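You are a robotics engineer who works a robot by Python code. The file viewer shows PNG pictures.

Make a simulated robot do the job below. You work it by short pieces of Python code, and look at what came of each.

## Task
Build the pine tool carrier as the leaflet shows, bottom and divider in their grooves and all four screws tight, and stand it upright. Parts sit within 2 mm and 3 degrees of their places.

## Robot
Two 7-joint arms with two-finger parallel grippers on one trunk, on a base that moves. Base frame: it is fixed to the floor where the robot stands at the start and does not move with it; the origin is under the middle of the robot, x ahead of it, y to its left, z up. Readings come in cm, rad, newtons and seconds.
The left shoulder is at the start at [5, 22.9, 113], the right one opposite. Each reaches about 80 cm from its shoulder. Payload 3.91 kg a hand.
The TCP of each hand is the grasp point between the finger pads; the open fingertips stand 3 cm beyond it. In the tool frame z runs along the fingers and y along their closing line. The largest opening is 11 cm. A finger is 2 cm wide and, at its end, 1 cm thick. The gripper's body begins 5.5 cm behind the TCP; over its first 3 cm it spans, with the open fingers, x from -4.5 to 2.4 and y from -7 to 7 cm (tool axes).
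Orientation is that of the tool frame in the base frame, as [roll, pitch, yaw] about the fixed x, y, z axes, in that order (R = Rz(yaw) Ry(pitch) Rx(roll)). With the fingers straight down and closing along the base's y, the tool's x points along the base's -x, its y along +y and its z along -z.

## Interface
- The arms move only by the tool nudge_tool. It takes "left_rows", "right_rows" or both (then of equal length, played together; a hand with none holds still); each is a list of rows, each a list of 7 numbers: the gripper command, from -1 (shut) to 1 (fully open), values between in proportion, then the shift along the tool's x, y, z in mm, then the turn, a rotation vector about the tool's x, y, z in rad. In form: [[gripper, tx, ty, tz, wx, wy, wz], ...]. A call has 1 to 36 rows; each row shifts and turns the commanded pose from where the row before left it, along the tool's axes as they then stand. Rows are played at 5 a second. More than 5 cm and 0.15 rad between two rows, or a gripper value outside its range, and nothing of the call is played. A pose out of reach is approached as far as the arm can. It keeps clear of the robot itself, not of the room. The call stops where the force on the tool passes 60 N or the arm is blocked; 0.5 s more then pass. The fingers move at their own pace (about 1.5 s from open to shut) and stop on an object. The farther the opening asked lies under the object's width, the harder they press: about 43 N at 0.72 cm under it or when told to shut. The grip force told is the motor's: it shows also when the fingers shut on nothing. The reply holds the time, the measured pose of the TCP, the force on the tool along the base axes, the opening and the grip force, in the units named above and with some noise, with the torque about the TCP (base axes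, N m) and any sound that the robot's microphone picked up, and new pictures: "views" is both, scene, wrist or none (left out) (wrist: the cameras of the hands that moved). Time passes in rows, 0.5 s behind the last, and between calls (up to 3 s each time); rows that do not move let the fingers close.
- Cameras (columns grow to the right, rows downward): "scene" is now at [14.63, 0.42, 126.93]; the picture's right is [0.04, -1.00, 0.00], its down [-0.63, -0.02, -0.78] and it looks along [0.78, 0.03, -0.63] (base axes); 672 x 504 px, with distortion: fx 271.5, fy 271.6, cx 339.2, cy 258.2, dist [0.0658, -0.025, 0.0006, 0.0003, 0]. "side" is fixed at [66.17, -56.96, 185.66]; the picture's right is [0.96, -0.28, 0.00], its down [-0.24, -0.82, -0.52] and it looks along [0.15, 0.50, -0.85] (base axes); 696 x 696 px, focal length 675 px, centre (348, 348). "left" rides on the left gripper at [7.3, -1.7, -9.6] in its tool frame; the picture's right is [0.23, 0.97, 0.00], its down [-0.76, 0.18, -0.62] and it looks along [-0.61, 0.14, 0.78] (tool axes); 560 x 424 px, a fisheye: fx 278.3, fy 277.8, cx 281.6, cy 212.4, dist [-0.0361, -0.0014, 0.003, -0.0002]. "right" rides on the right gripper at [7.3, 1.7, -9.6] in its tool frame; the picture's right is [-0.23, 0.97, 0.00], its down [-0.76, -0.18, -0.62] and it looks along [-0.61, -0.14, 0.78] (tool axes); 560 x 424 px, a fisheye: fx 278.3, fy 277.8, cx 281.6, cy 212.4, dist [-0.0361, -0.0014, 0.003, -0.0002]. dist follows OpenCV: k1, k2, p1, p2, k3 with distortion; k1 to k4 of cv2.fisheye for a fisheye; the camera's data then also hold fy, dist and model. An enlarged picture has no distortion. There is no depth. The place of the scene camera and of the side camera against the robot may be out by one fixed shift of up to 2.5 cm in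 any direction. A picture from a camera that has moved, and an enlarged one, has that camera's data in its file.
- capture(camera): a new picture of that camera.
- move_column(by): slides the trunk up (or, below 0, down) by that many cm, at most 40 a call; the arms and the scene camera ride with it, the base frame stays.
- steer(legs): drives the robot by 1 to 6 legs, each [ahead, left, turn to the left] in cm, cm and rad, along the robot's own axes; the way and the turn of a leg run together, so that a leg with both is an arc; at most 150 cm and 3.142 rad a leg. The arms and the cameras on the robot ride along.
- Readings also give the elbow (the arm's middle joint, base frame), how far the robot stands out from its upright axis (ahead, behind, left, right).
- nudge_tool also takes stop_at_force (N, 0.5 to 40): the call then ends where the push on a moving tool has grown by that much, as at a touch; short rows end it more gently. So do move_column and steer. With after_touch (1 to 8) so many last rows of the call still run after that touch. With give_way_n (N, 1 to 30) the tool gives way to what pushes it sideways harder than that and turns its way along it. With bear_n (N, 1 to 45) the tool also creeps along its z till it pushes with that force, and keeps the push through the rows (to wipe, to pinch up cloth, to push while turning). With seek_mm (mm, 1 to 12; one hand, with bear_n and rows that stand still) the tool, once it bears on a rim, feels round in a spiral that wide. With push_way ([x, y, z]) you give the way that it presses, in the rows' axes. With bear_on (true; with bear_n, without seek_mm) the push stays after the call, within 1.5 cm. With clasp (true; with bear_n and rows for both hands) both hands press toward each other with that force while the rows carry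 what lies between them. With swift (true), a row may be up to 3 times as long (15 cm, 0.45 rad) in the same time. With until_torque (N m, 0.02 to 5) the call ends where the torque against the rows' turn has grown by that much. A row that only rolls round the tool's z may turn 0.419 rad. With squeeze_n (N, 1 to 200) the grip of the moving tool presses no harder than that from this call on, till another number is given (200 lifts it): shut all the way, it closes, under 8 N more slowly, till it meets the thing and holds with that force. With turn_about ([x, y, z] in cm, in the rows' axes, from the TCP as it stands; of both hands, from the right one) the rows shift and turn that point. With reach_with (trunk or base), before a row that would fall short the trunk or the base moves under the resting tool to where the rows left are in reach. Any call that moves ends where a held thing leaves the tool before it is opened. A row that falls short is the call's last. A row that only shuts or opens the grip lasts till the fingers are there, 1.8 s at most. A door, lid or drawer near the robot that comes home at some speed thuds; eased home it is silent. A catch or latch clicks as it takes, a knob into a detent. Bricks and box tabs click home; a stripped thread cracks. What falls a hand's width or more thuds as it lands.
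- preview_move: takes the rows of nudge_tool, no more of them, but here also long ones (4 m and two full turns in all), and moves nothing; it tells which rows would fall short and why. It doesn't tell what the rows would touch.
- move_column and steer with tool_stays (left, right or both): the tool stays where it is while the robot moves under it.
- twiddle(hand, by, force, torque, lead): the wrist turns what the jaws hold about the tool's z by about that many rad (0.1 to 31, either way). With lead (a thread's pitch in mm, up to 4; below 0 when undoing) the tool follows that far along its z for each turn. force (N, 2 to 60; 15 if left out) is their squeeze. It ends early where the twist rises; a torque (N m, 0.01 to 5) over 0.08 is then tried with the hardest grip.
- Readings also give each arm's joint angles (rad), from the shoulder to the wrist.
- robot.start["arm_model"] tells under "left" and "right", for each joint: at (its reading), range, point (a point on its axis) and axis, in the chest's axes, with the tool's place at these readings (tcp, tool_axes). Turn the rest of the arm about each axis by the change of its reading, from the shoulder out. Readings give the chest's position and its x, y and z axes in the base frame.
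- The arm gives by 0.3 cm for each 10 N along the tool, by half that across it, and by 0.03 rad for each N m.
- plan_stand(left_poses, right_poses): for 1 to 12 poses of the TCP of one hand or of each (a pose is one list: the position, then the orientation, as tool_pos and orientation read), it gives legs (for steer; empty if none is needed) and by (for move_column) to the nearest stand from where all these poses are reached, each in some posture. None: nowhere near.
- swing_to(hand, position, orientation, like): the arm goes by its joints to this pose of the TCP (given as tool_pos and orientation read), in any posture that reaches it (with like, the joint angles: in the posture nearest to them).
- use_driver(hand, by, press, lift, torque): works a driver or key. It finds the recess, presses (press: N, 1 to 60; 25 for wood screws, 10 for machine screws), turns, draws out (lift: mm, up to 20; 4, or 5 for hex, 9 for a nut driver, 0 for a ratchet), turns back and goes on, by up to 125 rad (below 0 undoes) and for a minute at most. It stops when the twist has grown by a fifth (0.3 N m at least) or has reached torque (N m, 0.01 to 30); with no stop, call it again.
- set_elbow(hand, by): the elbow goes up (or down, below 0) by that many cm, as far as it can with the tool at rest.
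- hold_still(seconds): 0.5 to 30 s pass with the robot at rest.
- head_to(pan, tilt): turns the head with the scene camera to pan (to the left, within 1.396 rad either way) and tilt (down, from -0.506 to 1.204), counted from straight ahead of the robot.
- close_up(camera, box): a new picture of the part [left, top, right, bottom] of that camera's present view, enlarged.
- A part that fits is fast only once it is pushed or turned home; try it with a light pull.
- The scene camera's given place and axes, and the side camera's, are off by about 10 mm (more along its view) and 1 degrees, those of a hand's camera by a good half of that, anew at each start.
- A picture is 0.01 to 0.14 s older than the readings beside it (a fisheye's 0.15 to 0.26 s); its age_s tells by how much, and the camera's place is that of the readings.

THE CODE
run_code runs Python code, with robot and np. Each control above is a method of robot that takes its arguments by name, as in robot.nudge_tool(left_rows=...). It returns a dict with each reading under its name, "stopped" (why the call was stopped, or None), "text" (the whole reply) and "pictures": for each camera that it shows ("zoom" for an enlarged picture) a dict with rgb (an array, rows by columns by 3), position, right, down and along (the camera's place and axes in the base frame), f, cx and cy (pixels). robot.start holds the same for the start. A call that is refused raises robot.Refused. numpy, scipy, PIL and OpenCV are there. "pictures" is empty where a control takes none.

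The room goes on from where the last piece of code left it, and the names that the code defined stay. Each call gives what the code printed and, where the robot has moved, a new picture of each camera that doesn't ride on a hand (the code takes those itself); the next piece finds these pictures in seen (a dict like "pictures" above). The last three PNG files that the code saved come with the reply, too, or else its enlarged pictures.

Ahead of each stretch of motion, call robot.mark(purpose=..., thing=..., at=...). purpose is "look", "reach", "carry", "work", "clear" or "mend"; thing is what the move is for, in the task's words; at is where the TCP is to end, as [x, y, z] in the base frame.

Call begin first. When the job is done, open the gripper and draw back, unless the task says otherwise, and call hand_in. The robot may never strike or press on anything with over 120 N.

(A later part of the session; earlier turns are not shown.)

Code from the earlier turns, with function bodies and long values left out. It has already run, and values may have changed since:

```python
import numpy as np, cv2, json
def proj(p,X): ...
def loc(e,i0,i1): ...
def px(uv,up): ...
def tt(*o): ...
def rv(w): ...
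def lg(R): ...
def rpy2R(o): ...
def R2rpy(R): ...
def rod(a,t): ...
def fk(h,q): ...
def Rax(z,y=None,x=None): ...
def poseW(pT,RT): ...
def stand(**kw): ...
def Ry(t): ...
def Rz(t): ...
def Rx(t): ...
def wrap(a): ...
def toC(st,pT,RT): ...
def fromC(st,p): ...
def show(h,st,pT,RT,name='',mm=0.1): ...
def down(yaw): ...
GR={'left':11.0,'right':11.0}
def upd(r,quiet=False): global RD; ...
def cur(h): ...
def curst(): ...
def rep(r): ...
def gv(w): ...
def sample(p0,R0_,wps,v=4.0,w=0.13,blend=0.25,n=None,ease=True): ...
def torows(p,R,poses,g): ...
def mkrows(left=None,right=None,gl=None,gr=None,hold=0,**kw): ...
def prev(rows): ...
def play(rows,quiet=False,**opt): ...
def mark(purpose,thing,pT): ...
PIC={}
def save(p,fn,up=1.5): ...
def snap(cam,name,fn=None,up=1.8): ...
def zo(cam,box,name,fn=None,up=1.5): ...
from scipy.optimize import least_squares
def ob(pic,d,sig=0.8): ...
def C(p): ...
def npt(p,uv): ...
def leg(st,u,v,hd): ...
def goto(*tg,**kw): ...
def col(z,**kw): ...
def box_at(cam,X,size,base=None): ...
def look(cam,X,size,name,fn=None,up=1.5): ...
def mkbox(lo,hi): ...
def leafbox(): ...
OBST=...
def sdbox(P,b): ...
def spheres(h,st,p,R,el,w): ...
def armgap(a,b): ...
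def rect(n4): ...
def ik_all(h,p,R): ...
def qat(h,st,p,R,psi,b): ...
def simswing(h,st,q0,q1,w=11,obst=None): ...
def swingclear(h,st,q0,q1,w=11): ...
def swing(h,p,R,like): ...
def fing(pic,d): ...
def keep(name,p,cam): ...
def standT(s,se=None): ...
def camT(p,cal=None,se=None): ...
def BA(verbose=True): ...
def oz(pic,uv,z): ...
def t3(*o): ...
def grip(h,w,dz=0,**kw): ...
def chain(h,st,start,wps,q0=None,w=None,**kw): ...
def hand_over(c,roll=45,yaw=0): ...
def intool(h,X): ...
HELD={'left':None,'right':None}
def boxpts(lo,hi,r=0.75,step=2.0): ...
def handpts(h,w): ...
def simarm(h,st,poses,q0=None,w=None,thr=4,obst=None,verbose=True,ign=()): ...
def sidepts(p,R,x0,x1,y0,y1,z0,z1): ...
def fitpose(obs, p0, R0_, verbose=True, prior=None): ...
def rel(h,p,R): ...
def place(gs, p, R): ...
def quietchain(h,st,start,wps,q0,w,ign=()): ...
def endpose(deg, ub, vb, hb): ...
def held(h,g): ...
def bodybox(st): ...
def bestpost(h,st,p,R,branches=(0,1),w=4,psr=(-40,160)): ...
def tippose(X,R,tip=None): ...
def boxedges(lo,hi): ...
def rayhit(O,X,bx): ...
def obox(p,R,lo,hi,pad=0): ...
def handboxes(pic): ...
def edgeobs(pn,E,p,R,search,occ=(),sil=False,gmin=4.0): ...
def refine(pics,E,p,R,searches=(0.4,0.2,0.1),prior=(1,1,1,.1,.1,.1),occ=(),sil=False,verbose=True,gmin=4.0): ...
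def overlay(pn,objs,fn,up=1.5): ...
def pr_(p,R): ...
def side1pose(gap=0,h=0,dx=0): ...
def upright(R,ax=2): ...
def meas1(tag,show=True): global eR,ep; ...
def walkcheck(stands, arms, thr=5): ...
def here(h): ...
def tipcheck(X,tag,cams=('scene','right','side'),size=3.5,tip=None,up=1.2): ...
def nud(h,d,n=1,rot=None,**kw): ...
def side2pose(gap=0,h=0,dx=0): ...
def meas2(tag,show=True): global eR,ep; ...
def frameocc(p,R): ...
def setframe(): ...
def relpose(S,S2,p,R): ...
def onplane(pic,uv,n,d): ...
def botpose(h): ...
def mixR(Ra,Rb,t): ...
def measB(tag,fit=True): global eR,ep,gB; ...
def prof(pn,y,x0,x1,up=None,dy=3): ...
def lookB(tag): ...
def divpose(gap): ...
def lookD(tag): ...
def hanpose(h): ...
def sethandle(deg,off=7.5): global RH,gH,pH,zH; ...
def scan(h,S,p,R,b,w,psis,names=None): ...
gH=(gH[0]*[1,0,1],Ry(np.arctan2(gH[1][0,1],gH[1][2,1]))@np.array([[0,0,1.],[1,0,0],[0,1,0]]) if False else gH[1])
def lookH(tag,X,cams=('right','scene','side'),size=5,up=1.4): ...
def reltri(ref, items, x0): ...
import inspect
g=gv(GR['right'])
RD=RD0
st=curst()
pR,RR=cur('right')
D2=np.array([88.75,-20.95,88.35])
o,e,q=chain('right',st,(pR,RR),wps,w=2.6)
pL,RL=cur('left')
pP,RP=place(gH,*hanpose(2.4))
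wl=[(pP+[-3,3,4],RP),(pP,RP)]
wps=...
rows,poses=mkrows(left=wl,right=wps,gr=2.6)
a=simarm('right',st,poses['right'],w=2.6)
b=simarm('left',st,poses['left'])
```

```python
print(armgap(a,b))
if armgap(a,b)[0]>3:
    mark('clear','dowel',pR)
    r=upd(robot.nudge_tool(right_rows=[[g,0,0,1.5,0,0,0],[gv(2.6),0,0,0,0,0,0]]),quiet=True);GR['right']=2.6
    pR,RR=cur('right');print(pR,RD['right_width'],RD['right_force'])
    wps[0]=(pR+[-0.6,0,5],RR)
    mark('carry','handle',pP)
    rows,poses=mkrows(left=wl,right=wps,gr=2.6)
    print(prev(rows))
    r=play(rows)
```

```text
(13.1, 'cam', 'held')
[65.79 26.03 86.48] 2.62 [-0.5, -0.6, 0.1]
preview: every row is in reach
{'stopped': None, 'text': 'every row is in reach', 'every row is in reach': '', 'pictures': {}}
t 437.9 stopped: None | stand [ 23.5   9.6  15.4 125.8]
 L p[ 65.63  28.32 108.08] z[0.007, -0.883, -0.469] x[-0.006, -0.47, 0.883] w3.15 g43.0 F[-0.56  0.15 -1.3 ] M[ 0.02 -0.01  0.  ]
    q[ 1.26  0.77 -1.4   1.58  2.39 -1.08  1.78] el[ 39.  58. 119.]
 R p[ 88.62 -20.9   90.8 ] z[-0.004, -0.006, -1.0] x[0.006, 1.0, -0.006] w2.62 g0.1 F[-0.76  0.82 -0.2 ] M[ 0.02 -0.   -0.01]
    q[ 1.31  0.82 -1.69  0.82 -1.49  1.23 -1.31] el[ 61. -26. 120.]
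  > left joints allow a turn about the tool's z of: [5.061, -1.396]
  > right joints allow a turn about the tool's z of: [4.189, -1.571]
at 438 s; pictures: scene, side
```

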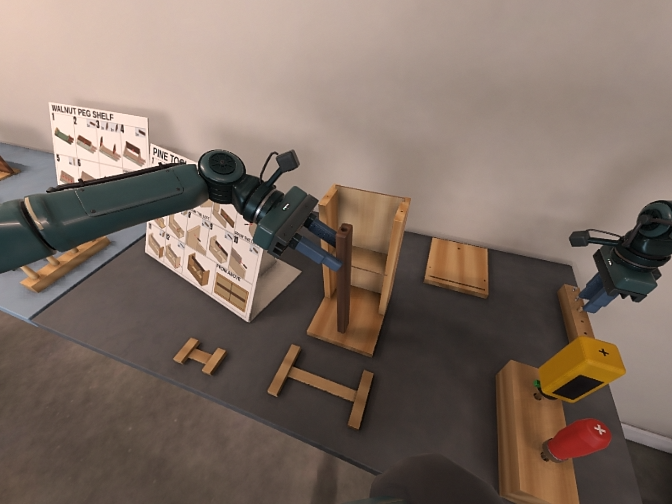

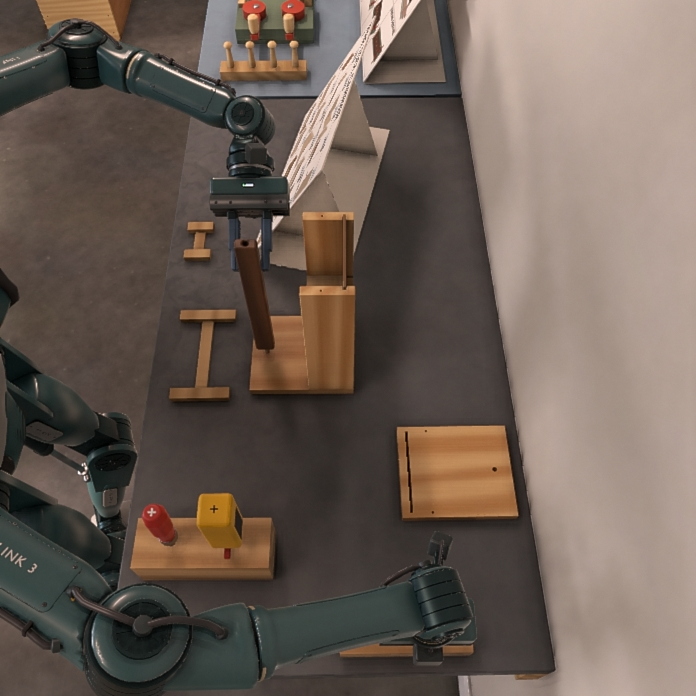

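```python
lookH('h1',np.array([65.8,26.1,85.3]),cams=('left','scene','side'),size=5)
for c in ('left','scene','side'):
    pn='h1'+c;print(c,np.round(C(pn)['position'],1) if isinstance(C(pn),dict) else C(pn))
```

```text
left [ 67.2  34.1 119.8]
scene [ 36.4  15.2 137.4]
side [ 78.9 -35.1 183.9]
at 438 s; pictures: a.png, b.png, c.png
```

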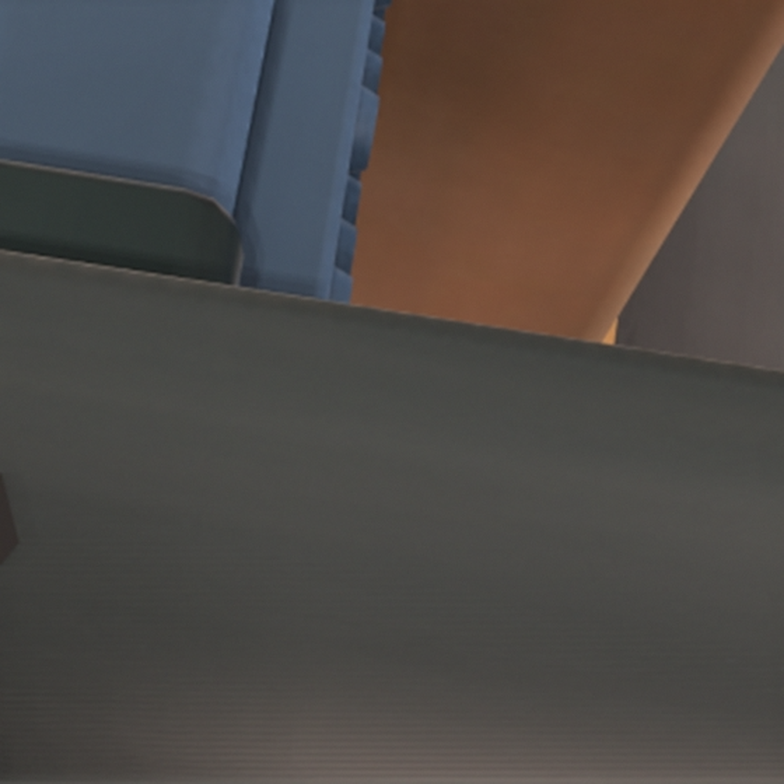

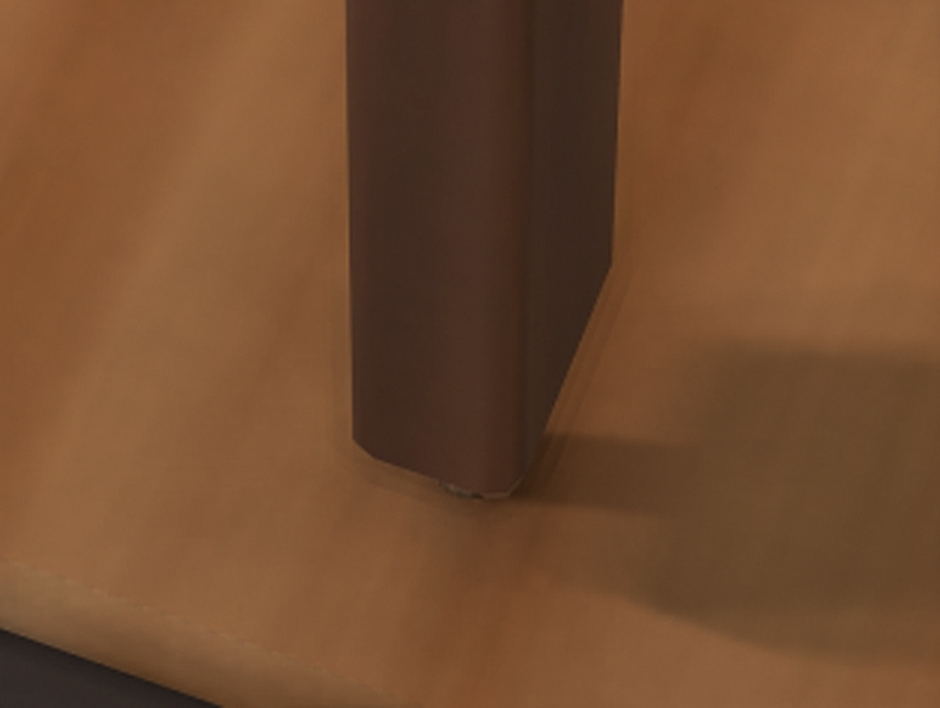

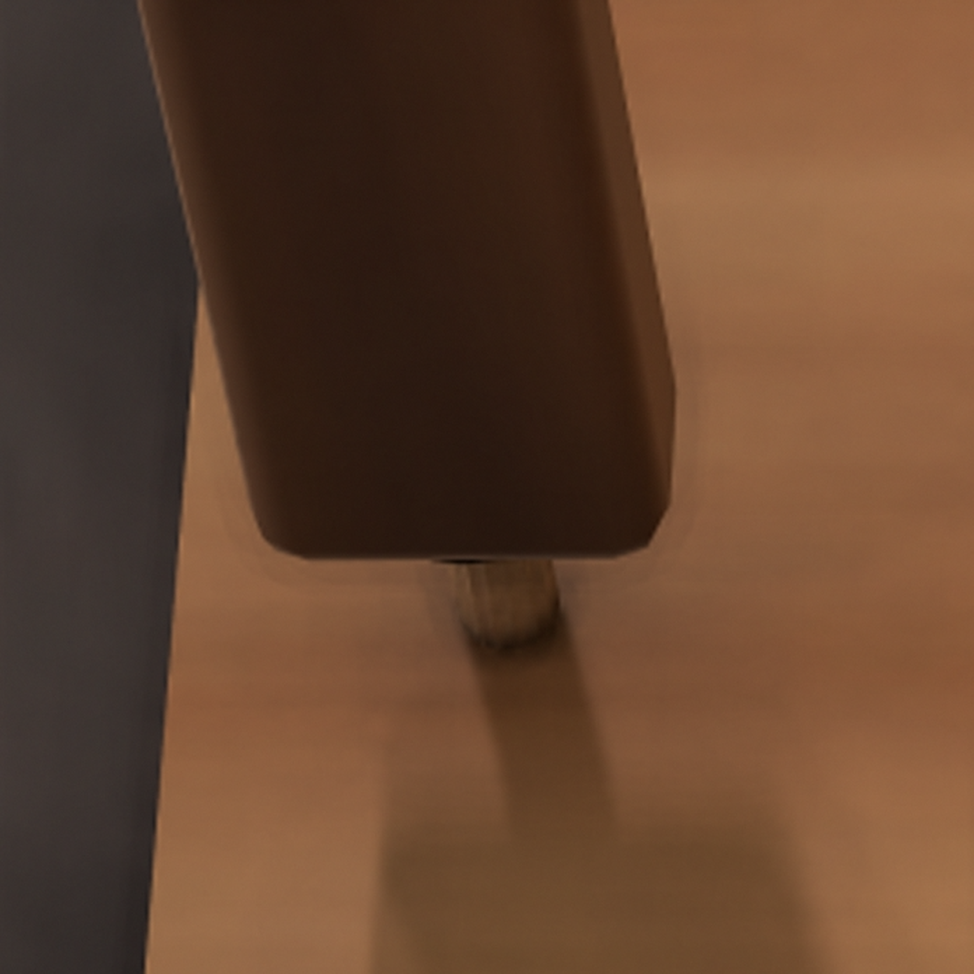

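```python
ref=np.array([65.8,26.1,83.5])
x=reltri(ref,[('h1scene',(470,465),(482.5,352.5),(0,0,0)),('h1side',(510,610),(472,557),(0,-1.075,0))],[0,0,2.4])
print(held('left',gH))
lookH('h1t',np.array([65.8,26.1,112.8]),cams=('left','scene','side'),size=5)
```

```text
offset [-0.04 -0.04  2.43] res px [ -9.6 -13.2  -5.8  11.6]
(array([65.71, 25.95, 99.35]), array([[ 1.,  0., -0.],
       [ 0.,  0.,  1.],
       [ 0., -1.,  0.]]))
at 438 s; pictures: a.png, b.png, c.png
```

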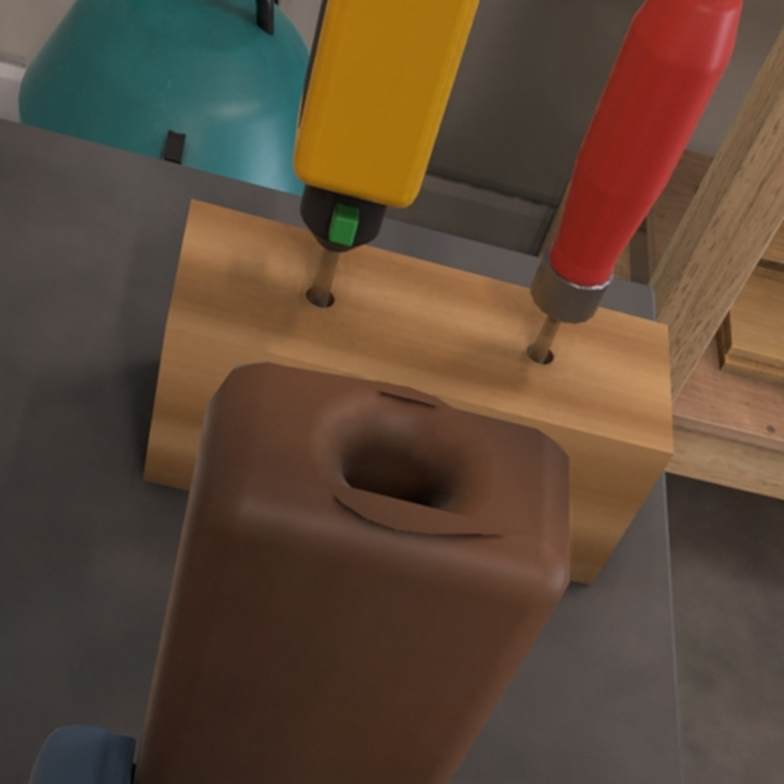

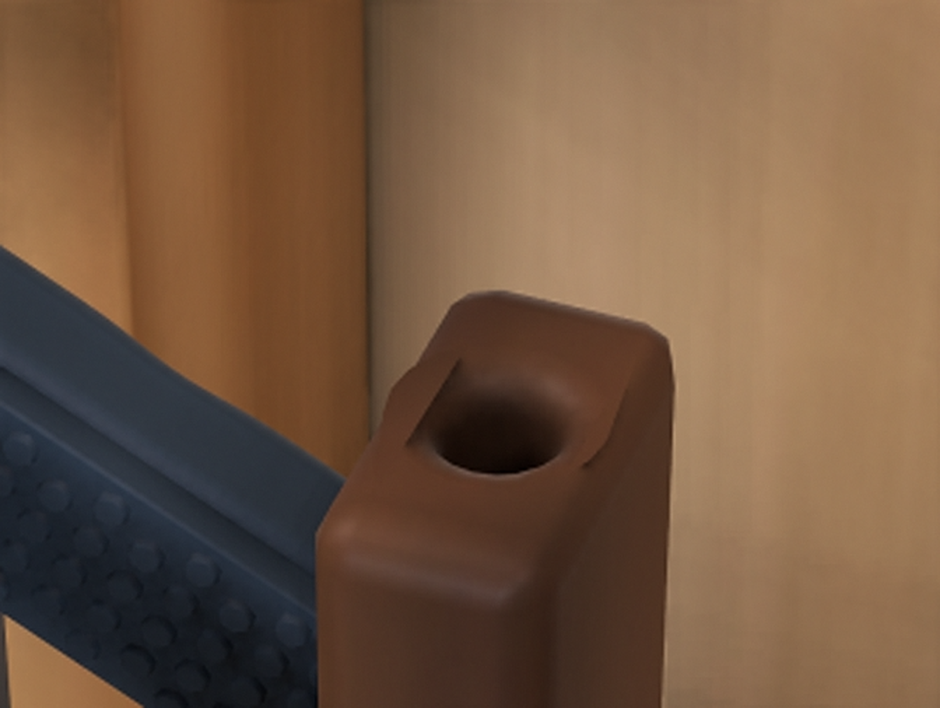

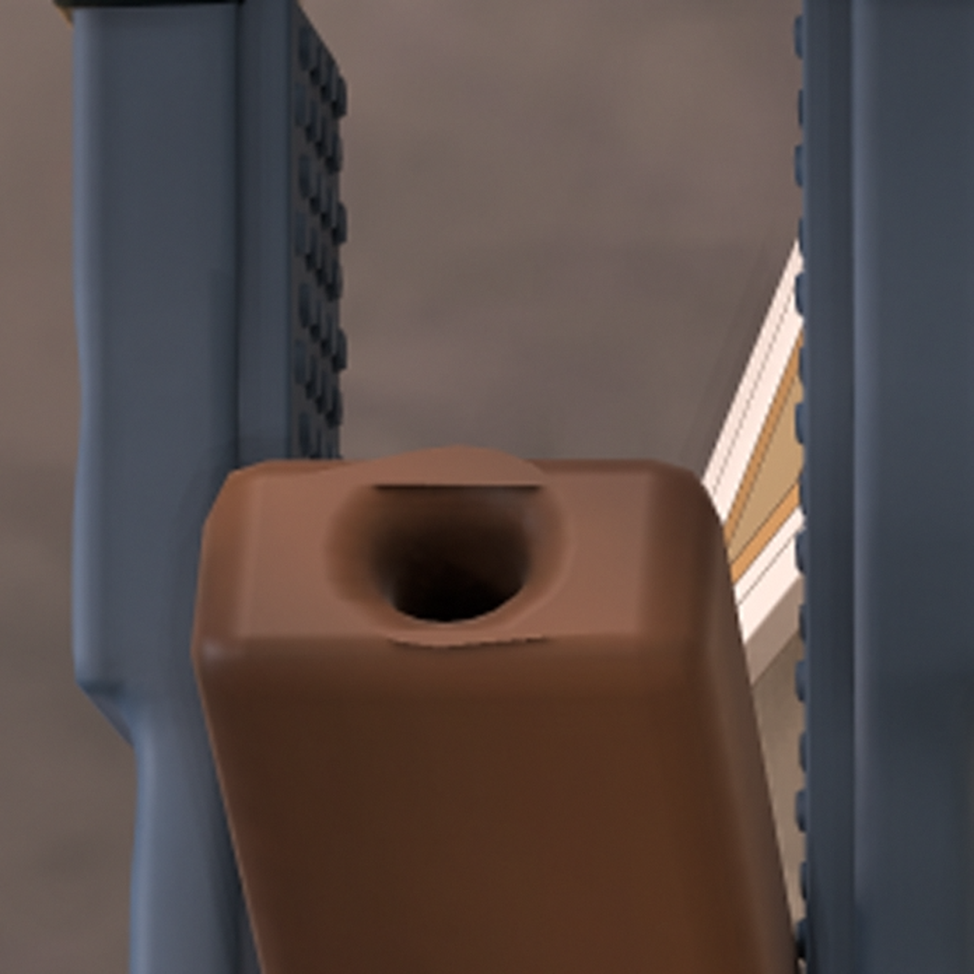

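```python
x=reltri(ref,[('h1scene',(470,465),(482.5,352.5),(0,0,0.35)),('h1side',(510,610),(470,557-50),(0,-0.675,0.4))],[0,0,2.4])
print('top',t3(('h1tscene',(497,425)),('h1tside',(450,545))), t3(('h1tscene',(497,425)),('h1tside',(450,545)),('h1tleft',(400,462))))
print('foot',t3(('h1scene',(470,465)),('h1side',(510,610))))
lookH('d2',np.array([88.75,-20.95,86.0]),cams=('right','scene'),size=5)
```

```text
offset [-0.06 -0.05  2.13] res px [ -9.4 -13.1  -5.8  11.5]
top (array([ 65.54,  25.79, 112.56]), [0.05, 0.05]) (array([ 65.51,  25.79, 112.56]), [0.05, 0.06, 0.03])
foot (array([65.72, 26.08, 83.37]), [0.04, 0.04])
at 438 s; pictures: a.png, b.png
```

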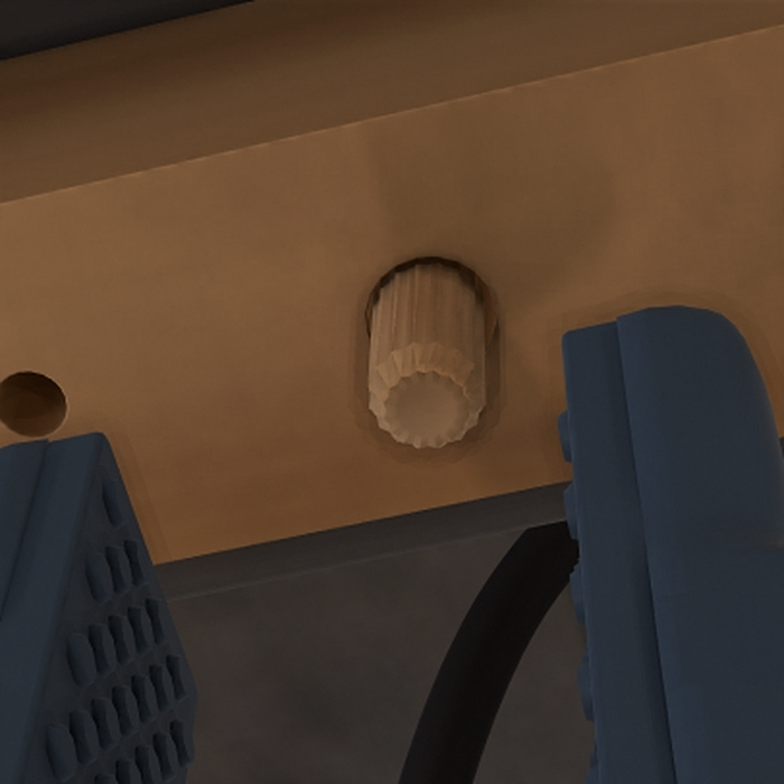

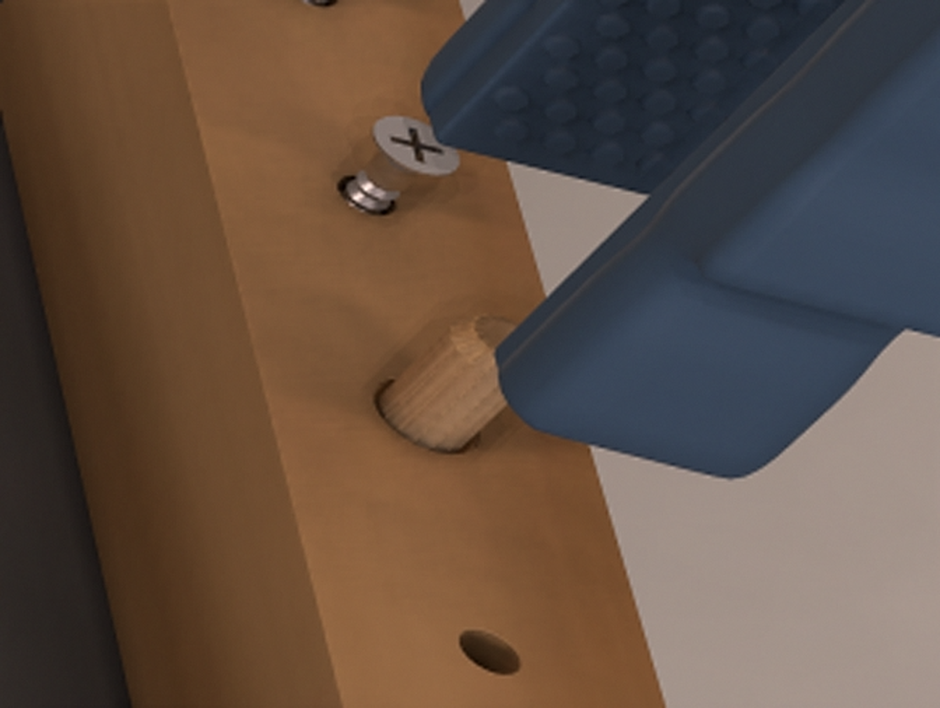

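```python
Xt=oz('d2right',(427,410),86.49);Xh=oz('d2right',(431,322),85.1)
print(Xt,Xh,intool('right',Xt),cur('right')[0])
print(oz('d2scene',(428,415),85.1), t3(('d2right',(431,322)),('d2scene',(428,415))))
print('sc3',oz('d2scene',(416,146),85.97),oz('d2scene',(367,194),85.1))
```

```text
[ 89.01 -20.75  86.49] [ 89.02 -20.8   85.1 ] [0.18 0.4  4.31] [ 88.62 -20.9   90.8 ]
[ 88.72 -21.03  85.1 ] (array([ 88.96, -21.08,  84.82]), [0.13, 0.13])
sc3 [ 91.69 -21.    85.97] [ 91.71 -21.    85.1 ]
at 438 s; pictures: none, as the robot has not moved
```

```python
pR,RR=cur('right');up=PIC['d2right'].get('up',1)
for y in (-1.42,0,1.42): print(y,proj(C('d2right'),[pR+RR@np.array([1.0,y,3.0])])*up)
for uv in [(105,433),(565,333)]:
    X=oz('d2right',uv,(pR+RR@[0,0,2.95])[2]);print(intool('right',X))
```

```text
-1.42 [[ 97.61 453.32]]
0 [[328.57 405.23]]
1.42 [[565.98 355.8 ]]
[ 1.15 -1.32  2.95]
[1.17 1.44 2.94]
at 438 s; pictures: none, as the robot has not moved
```

```python
pL,RL=cur('left');pR,RR=cur('right')
mark('work','handle',pL+[0,0,-2.2])
rows,poses=mkrows(left=[(pL+[0.06,0.06,-0.05],RL,0.2),(pL+[0.06,0.06,-1.0],RL,0.25)],right=[(pR+[0.3,0.05,-0.6],down(90),0.6),(pR+[0.3,0.05,88.35-90.8],down(90),0.6)],gr=2.0,ease=False)
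print(len(rows['left_rows']))
r=play(rows,stop_at_force=8)
```

```text
5
t 439.4 stopped: None | stand [ 23.4   9.4  15.4 125.9]
 L p[ 65.79  28.51 107.38] z[0.003, -0.883, -0.47] x[-0.004, -0.47, 0.883] w3.15 g42.8 F[-0.76  2.28  5.6 ] M[ 0.08  0.13 -0.03]
    q[ 1.24  0.77 -1.4   1.56  2.39 -1.09  1.76] el[ 39.  58. 118.]
 R p[ 88.84 -20.95  88.43] z[0.004, 0.006, -1.0] x[-0.003, 1.0, 0.006] w2.02 g0.0 F[-0.06  0.19  0.4 ] M[ 0.01  0.   -0.01]
    q[ 1.26  0.78 -1.67  0.72 -1.47  1.19 -1.37] el[ 61. -25. 118.]
  > left joints allow a turn about the tool's z of: [4.887, -1.571]
  > right joints allow a turn about the tool's z of: [4.363, -1.571]
at 439 s; pictures: scene, side
```

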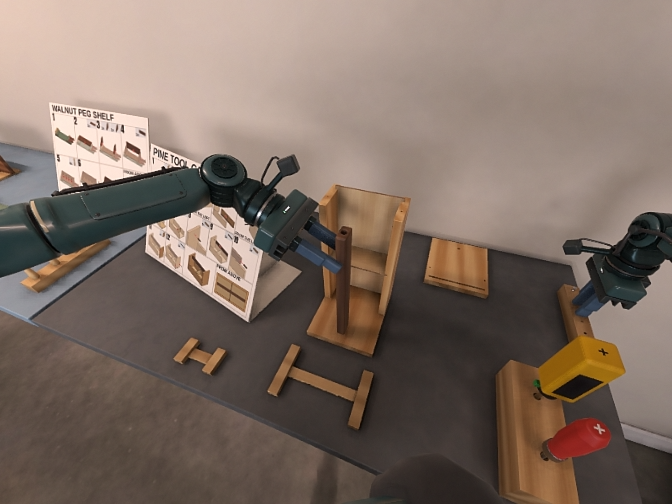

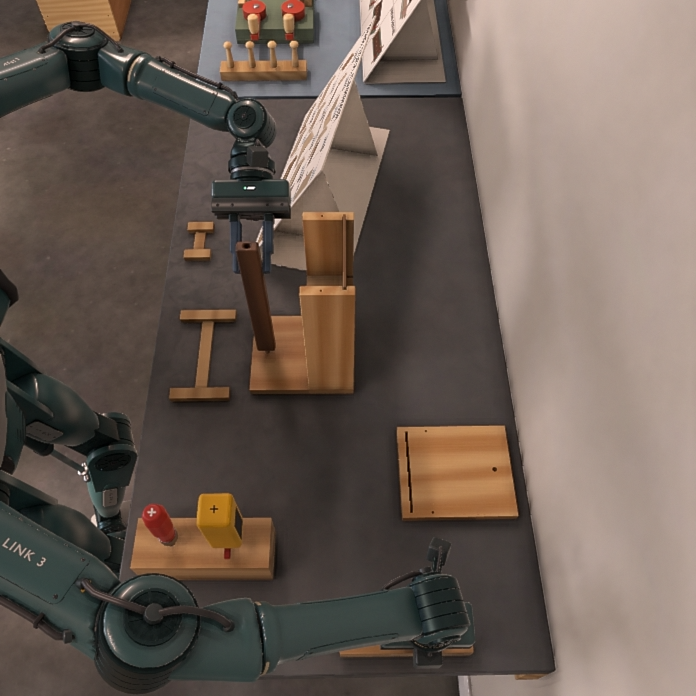

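```python
lookH('h2',np.array([65.8,26.1,85.3]),cams=('scene','side'),size=5)
look('right',np.array([88.9,-20.95,86.0]),4,'d2b','c.png',1.4)
```

```text
at 439 s; pictures: a.png, b.png, c.png
```

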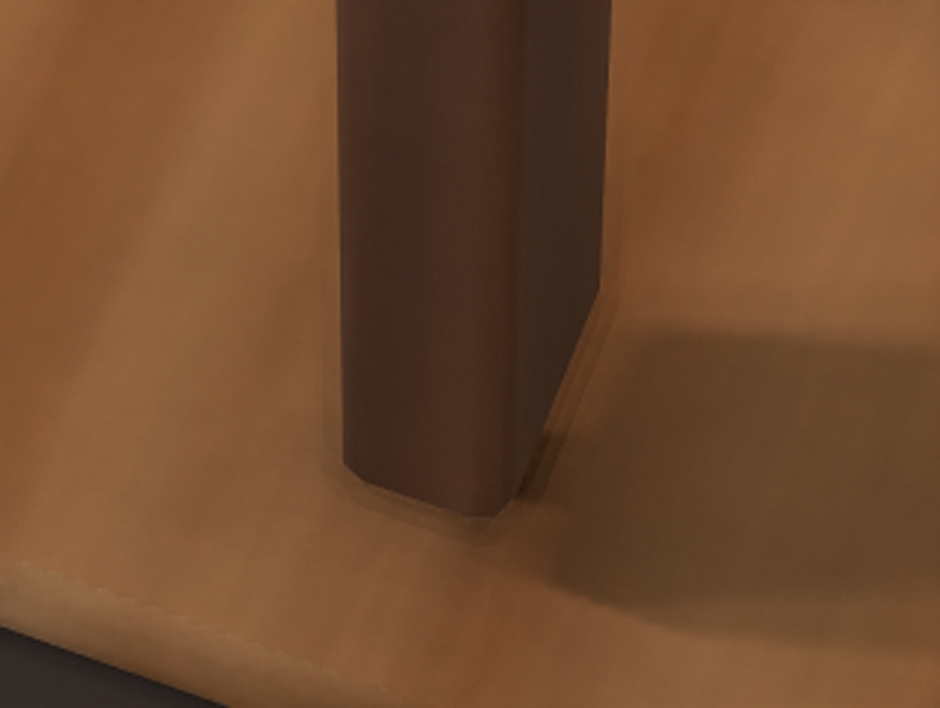

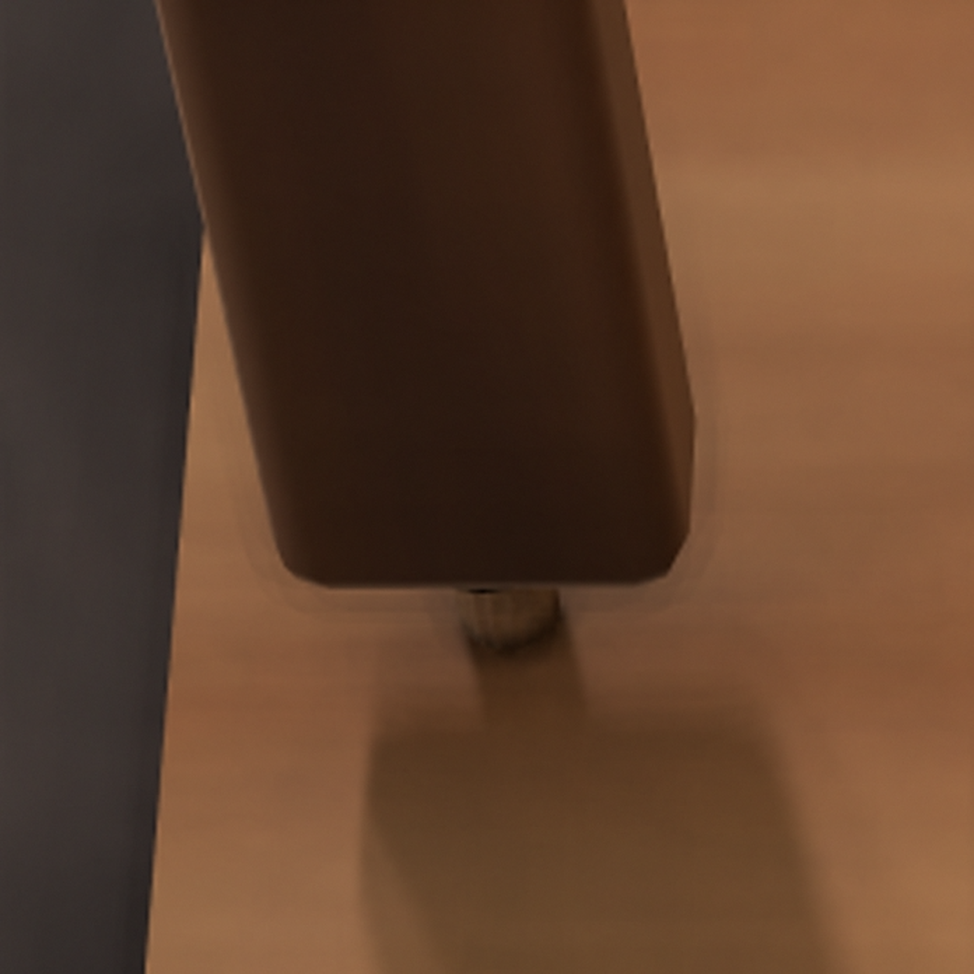

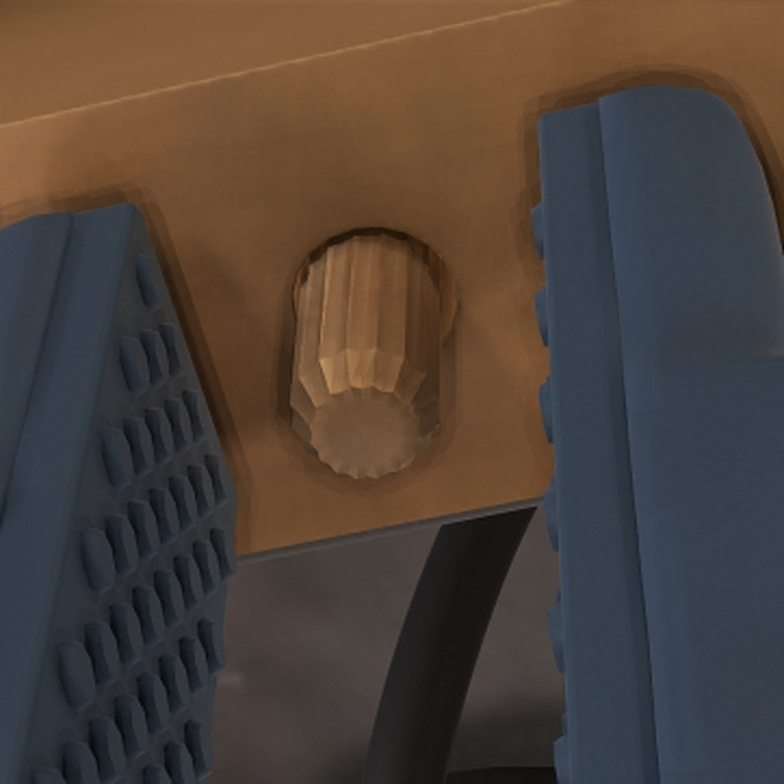

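```python
pL,RL=cur('left');t=RL.T@np.array([0,0,-2.5])
r=upd(robot.nudge_tool(left_rows=[[gv(GR['left']),*[float(x) for x in t],0,0,0]]*10,right_rows=[[-1,0,0,0,0,0,0]]*10,stop_at_force=22));GR['right']=0
print(r['text'][-600:])
```

```text
t 442.1 stopped: stopped in row 10 (left hand): the force on the tool changed by as much as was asked; the commanded pose now lies on the row's line, as far along as the tool got | stand [ 23.5   9.4  15.4 125.8]
 L p[ 65.75  28.48 106.23] z[0.002, -0.893, -0.45] x[-0.002, -0.45, 0.893] w3.15 g43.0 F[-1.33  0.66 -0.8 ] M[-0.23  0.03 -0.02]
    q[ 1.2   0.76 -1.38  1.54  2.4  -1.09  1.73] el[ 39.  58. 117.]
 R p[ 88.84 -20.94  88.48] z[0.004, 0.006, -1.0] x[-0.003, 1.0, 0.006] w0.62 g43.2 F[-0.28  0.23  0.  ] M[-0.02  0.03  0.  ]
    q[ 1.26  0.78 -1.68  0.73 -1.47  1.19 -1.36] el[ 61. -25. 118.]
  > left joints allow a turn about the tool's z of: [4.887, -1.571]
  > right joints allow a turn about the tool's z of: [4.363, -1.571]
  > stopped in row 10 (left hand): the force on the tool changed by as much as was asked; the commanded pose now lies on the row's line, as far along as the tool got
w: [51.86, -41.12, 118.47]
left joints allow a turn about the tool's z of: [4.887, -1.571]
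right joints allow a turn about the tool's z of: [4.363, -1.571]
trunk travel left (down, up): [-47.8, 2.5]
robot x, y, heading: [25.14, 2.46, -0.013]
stands out: [61.2, 29.5, 49.6, 51.4]
chest position: [25.15, 2.51, 125.82]
chest axes: [[0.9999, -0.0152, 0.0002], [0.0152, 0.9999, -0.0001], [-0.0002, 0.0001, 1.0]]
head pan, tilt: [0.099, 0.798]
stopped in row 10 (left hand): the force on the tool changed by as much as was asked; the commanded pose now lies on the row's line, as far along as the tool got
at 442 s; pictures: scene, side
```

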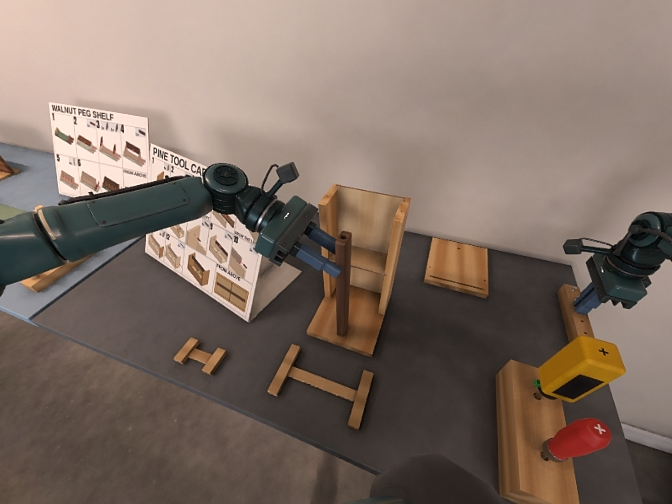

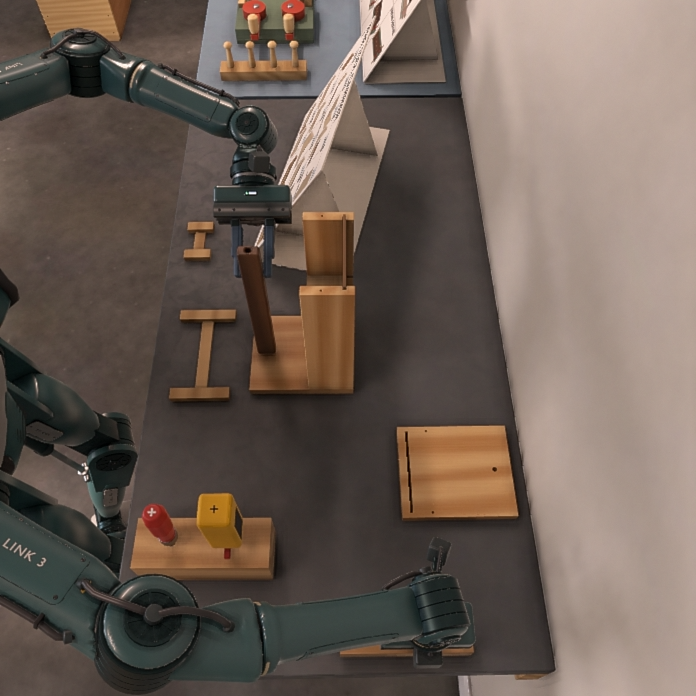

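```python
lookH('h3',np.array([65.8,26.1,85.3]),cams=('scene','side'),size=5)
look('scene',np.array([65.8,26.1,110.8]),5,'h3t','c.png',1.4)
```

```text
at 442 s; pictures: a.png, b.png, c.png
```

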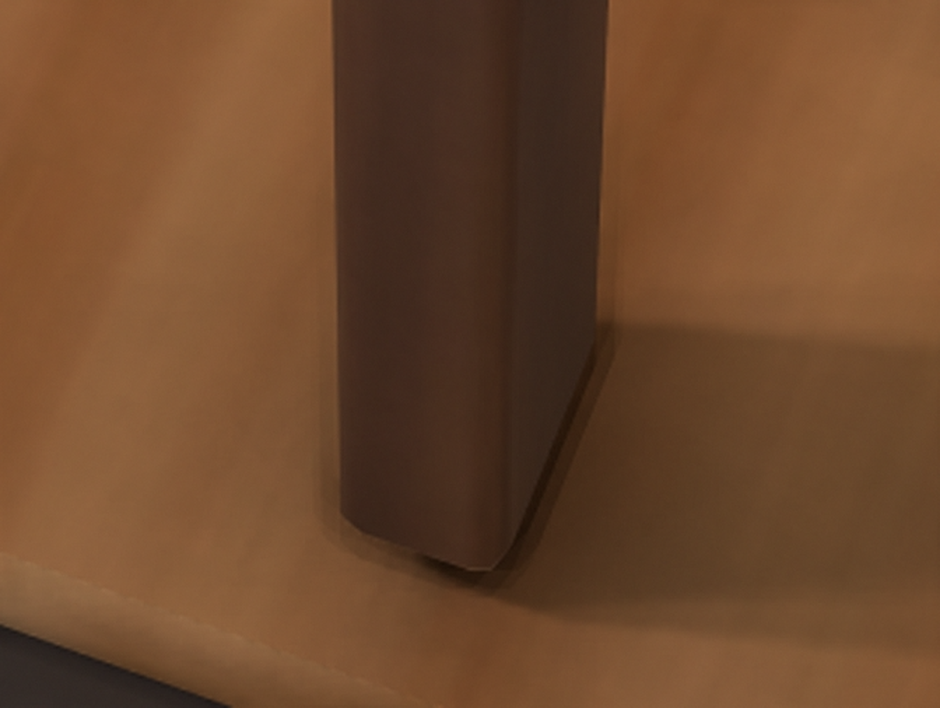

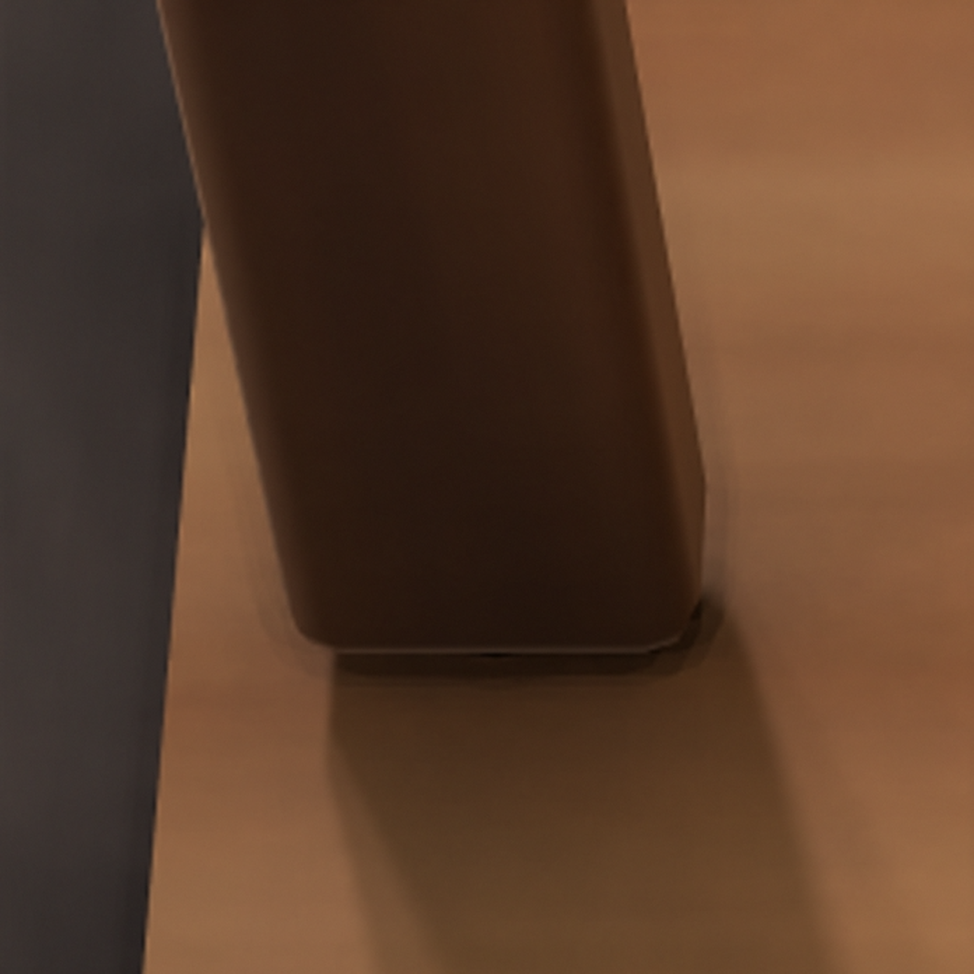

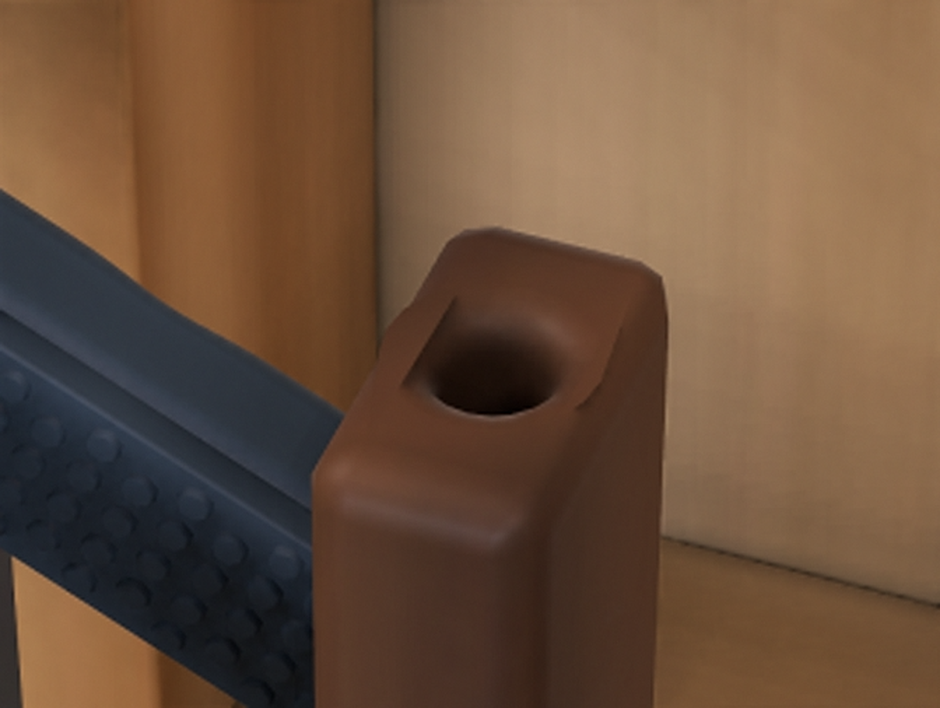

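```python
def hb(sc,sd,ps,pd):
    def res(x):
        a=proj(C(ps),[x+[0,0,0.35]])[0]*PIC[ps].get('up',1)-sc;b=proj(C(pd),[x+[0,-0.675,0.4]])[0]*PIC[pd].get('up',1)-sd
        return np.r_[a,b]
    s=least_squares(res,np.array([65.8,26.1,84.]));return np.round(s.x,2),np.round(s.fun,1)
print(hb((482.5,352.5),(470,507),'h1scene','h1side'))
print(hb((472,376),(492,537),'h2scene','h2side'))
print(hb((469.5,427.5),(503,603),'h3scene','h3side'))
print('foot',t3(('h1scene',(470,465)),('h1side',(510,610))))
print(onplane('h3tscene',(493,365),np.array([1.,0,0]),65.55),onplane('h1tscene',(497,425),np.array([1.,0,0]),65.55))
```

```text
(array([65.66, 26.03, 85.5 ]), array([-12.3, -17.1,  -7.6,  15. ]))
(array([65.75, 26.19, 84.81]), array([-12.6, -17.4,  -7.7,  15.2]))
(array([65.74, 26.2 , 83.83]), array([-12.2, -17. ,  -7.6,  14.7]))
foot (array([65.72, 26.08, 83.37]), [0.04, 0.04])
Traceback (most recent call last):
  File "code228", line 11, in <module>
    print(onplane('h3tscene',(493,365),np.array([1.,0,0]),65.55),onplane('h1tscene',(497,425),np.array([1.,0,0]),65.55))
          ~~~~~~~^^^^^^^^^^^^^^^^^^^^^^^^^^^^^^^^^^^^^^^^^^^^^^^
  File "code133", line 7, in onplane
    o,dd=ray(C(pic),px(uv,PIC[pic].get('up',1)));n=np.array(n,float);return o+dd*(d-o@n)/(dd@n)
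             ~^^^^^
  File "code15", line 21, in C
    if isinstance(p,str): p=PIC[p]
                            ~~~^^^
KeyError: 'h3tscene'
at 442 s; pictures: none, as the robot has not moved
```

```python
pL,RL=cur('left');pw=RL.T@np.array([0,0,-1.])
mark('work','handle',pL+[0,0,-0.5])
r=upd(robot.nudge_tool(left_rows=[[gv(GR['left']),0,0,0,0,0,0]]*6,bear_n=38,push_way=[float(x) for x in pw]))
print(r.get('left_mean force'))
```

```text
t 443.6 stopped: None | stand [ 23.1   9.5  15.4 125.8]
 L p[ 65.86  28.53 105.98] z[0.001, -0.903, -0.43] x[-0.009, -0.43, 0.903] w3.16 g43.6 F[-1.97  2.14 34.3 ] M[-0.77  0.37 -0.02]
    q[ 1.18  0.75 -1.37  1.51  2.41 -1.1   1.7 ] el[ 39.  58. 117.]
 R p[ 88.67 -20.97  88.51] z[0.008, 0.004, -1.0] x[-0.005, 1.0, 0.004] w0.62 g42.8 F[ 0.01 -0.41  0.8 ] M[ 0.   -0.01  0.01]
    q[ 1.26  0.78 -1.67  0.73 -1.47  1.18 -1.36] el[ 61. -25. 118.]
  > left joints allow a turn about the tool's z of: [4.887, -1.571]
[-1.08, 2.46, 24.43]
at 444 s; pictures: scene, side
```

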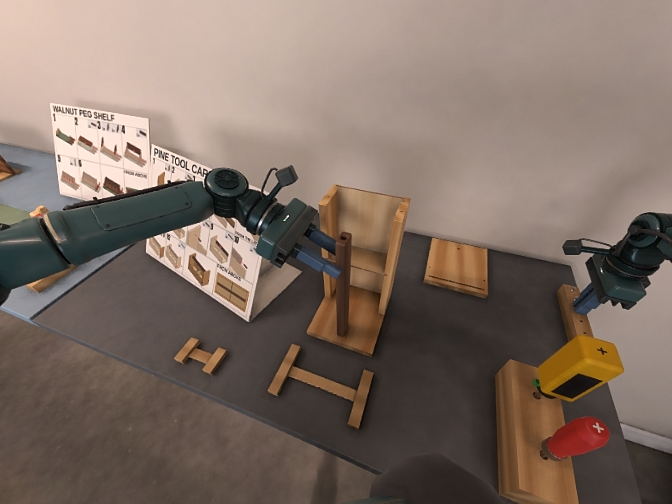

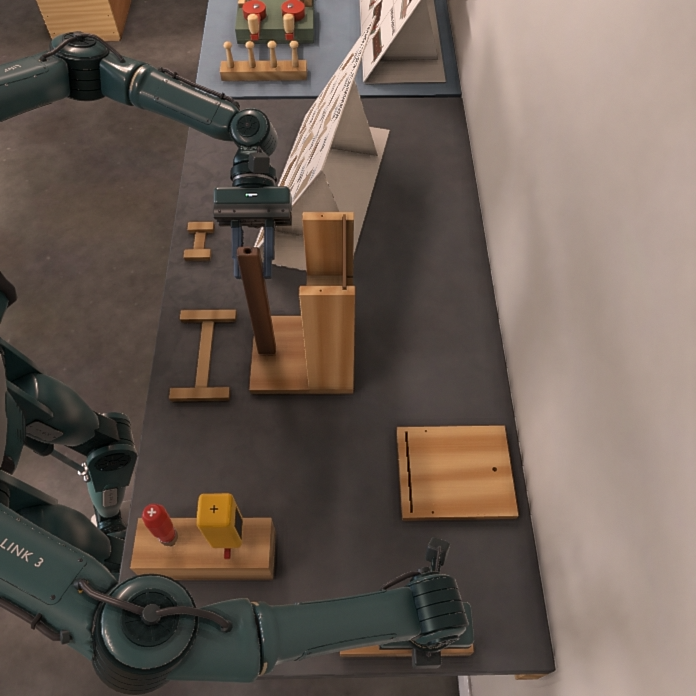

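```python
lookH('h4',np.array([65.8,26.1,85.3]),cams=('scene','side'),size=5)
look('scene',np.array([65.8,26.1,110.8]),5,'h4t','c.png',1.4)
```

```text
at 444 s; pictures: a.png, b.png, c.png
```

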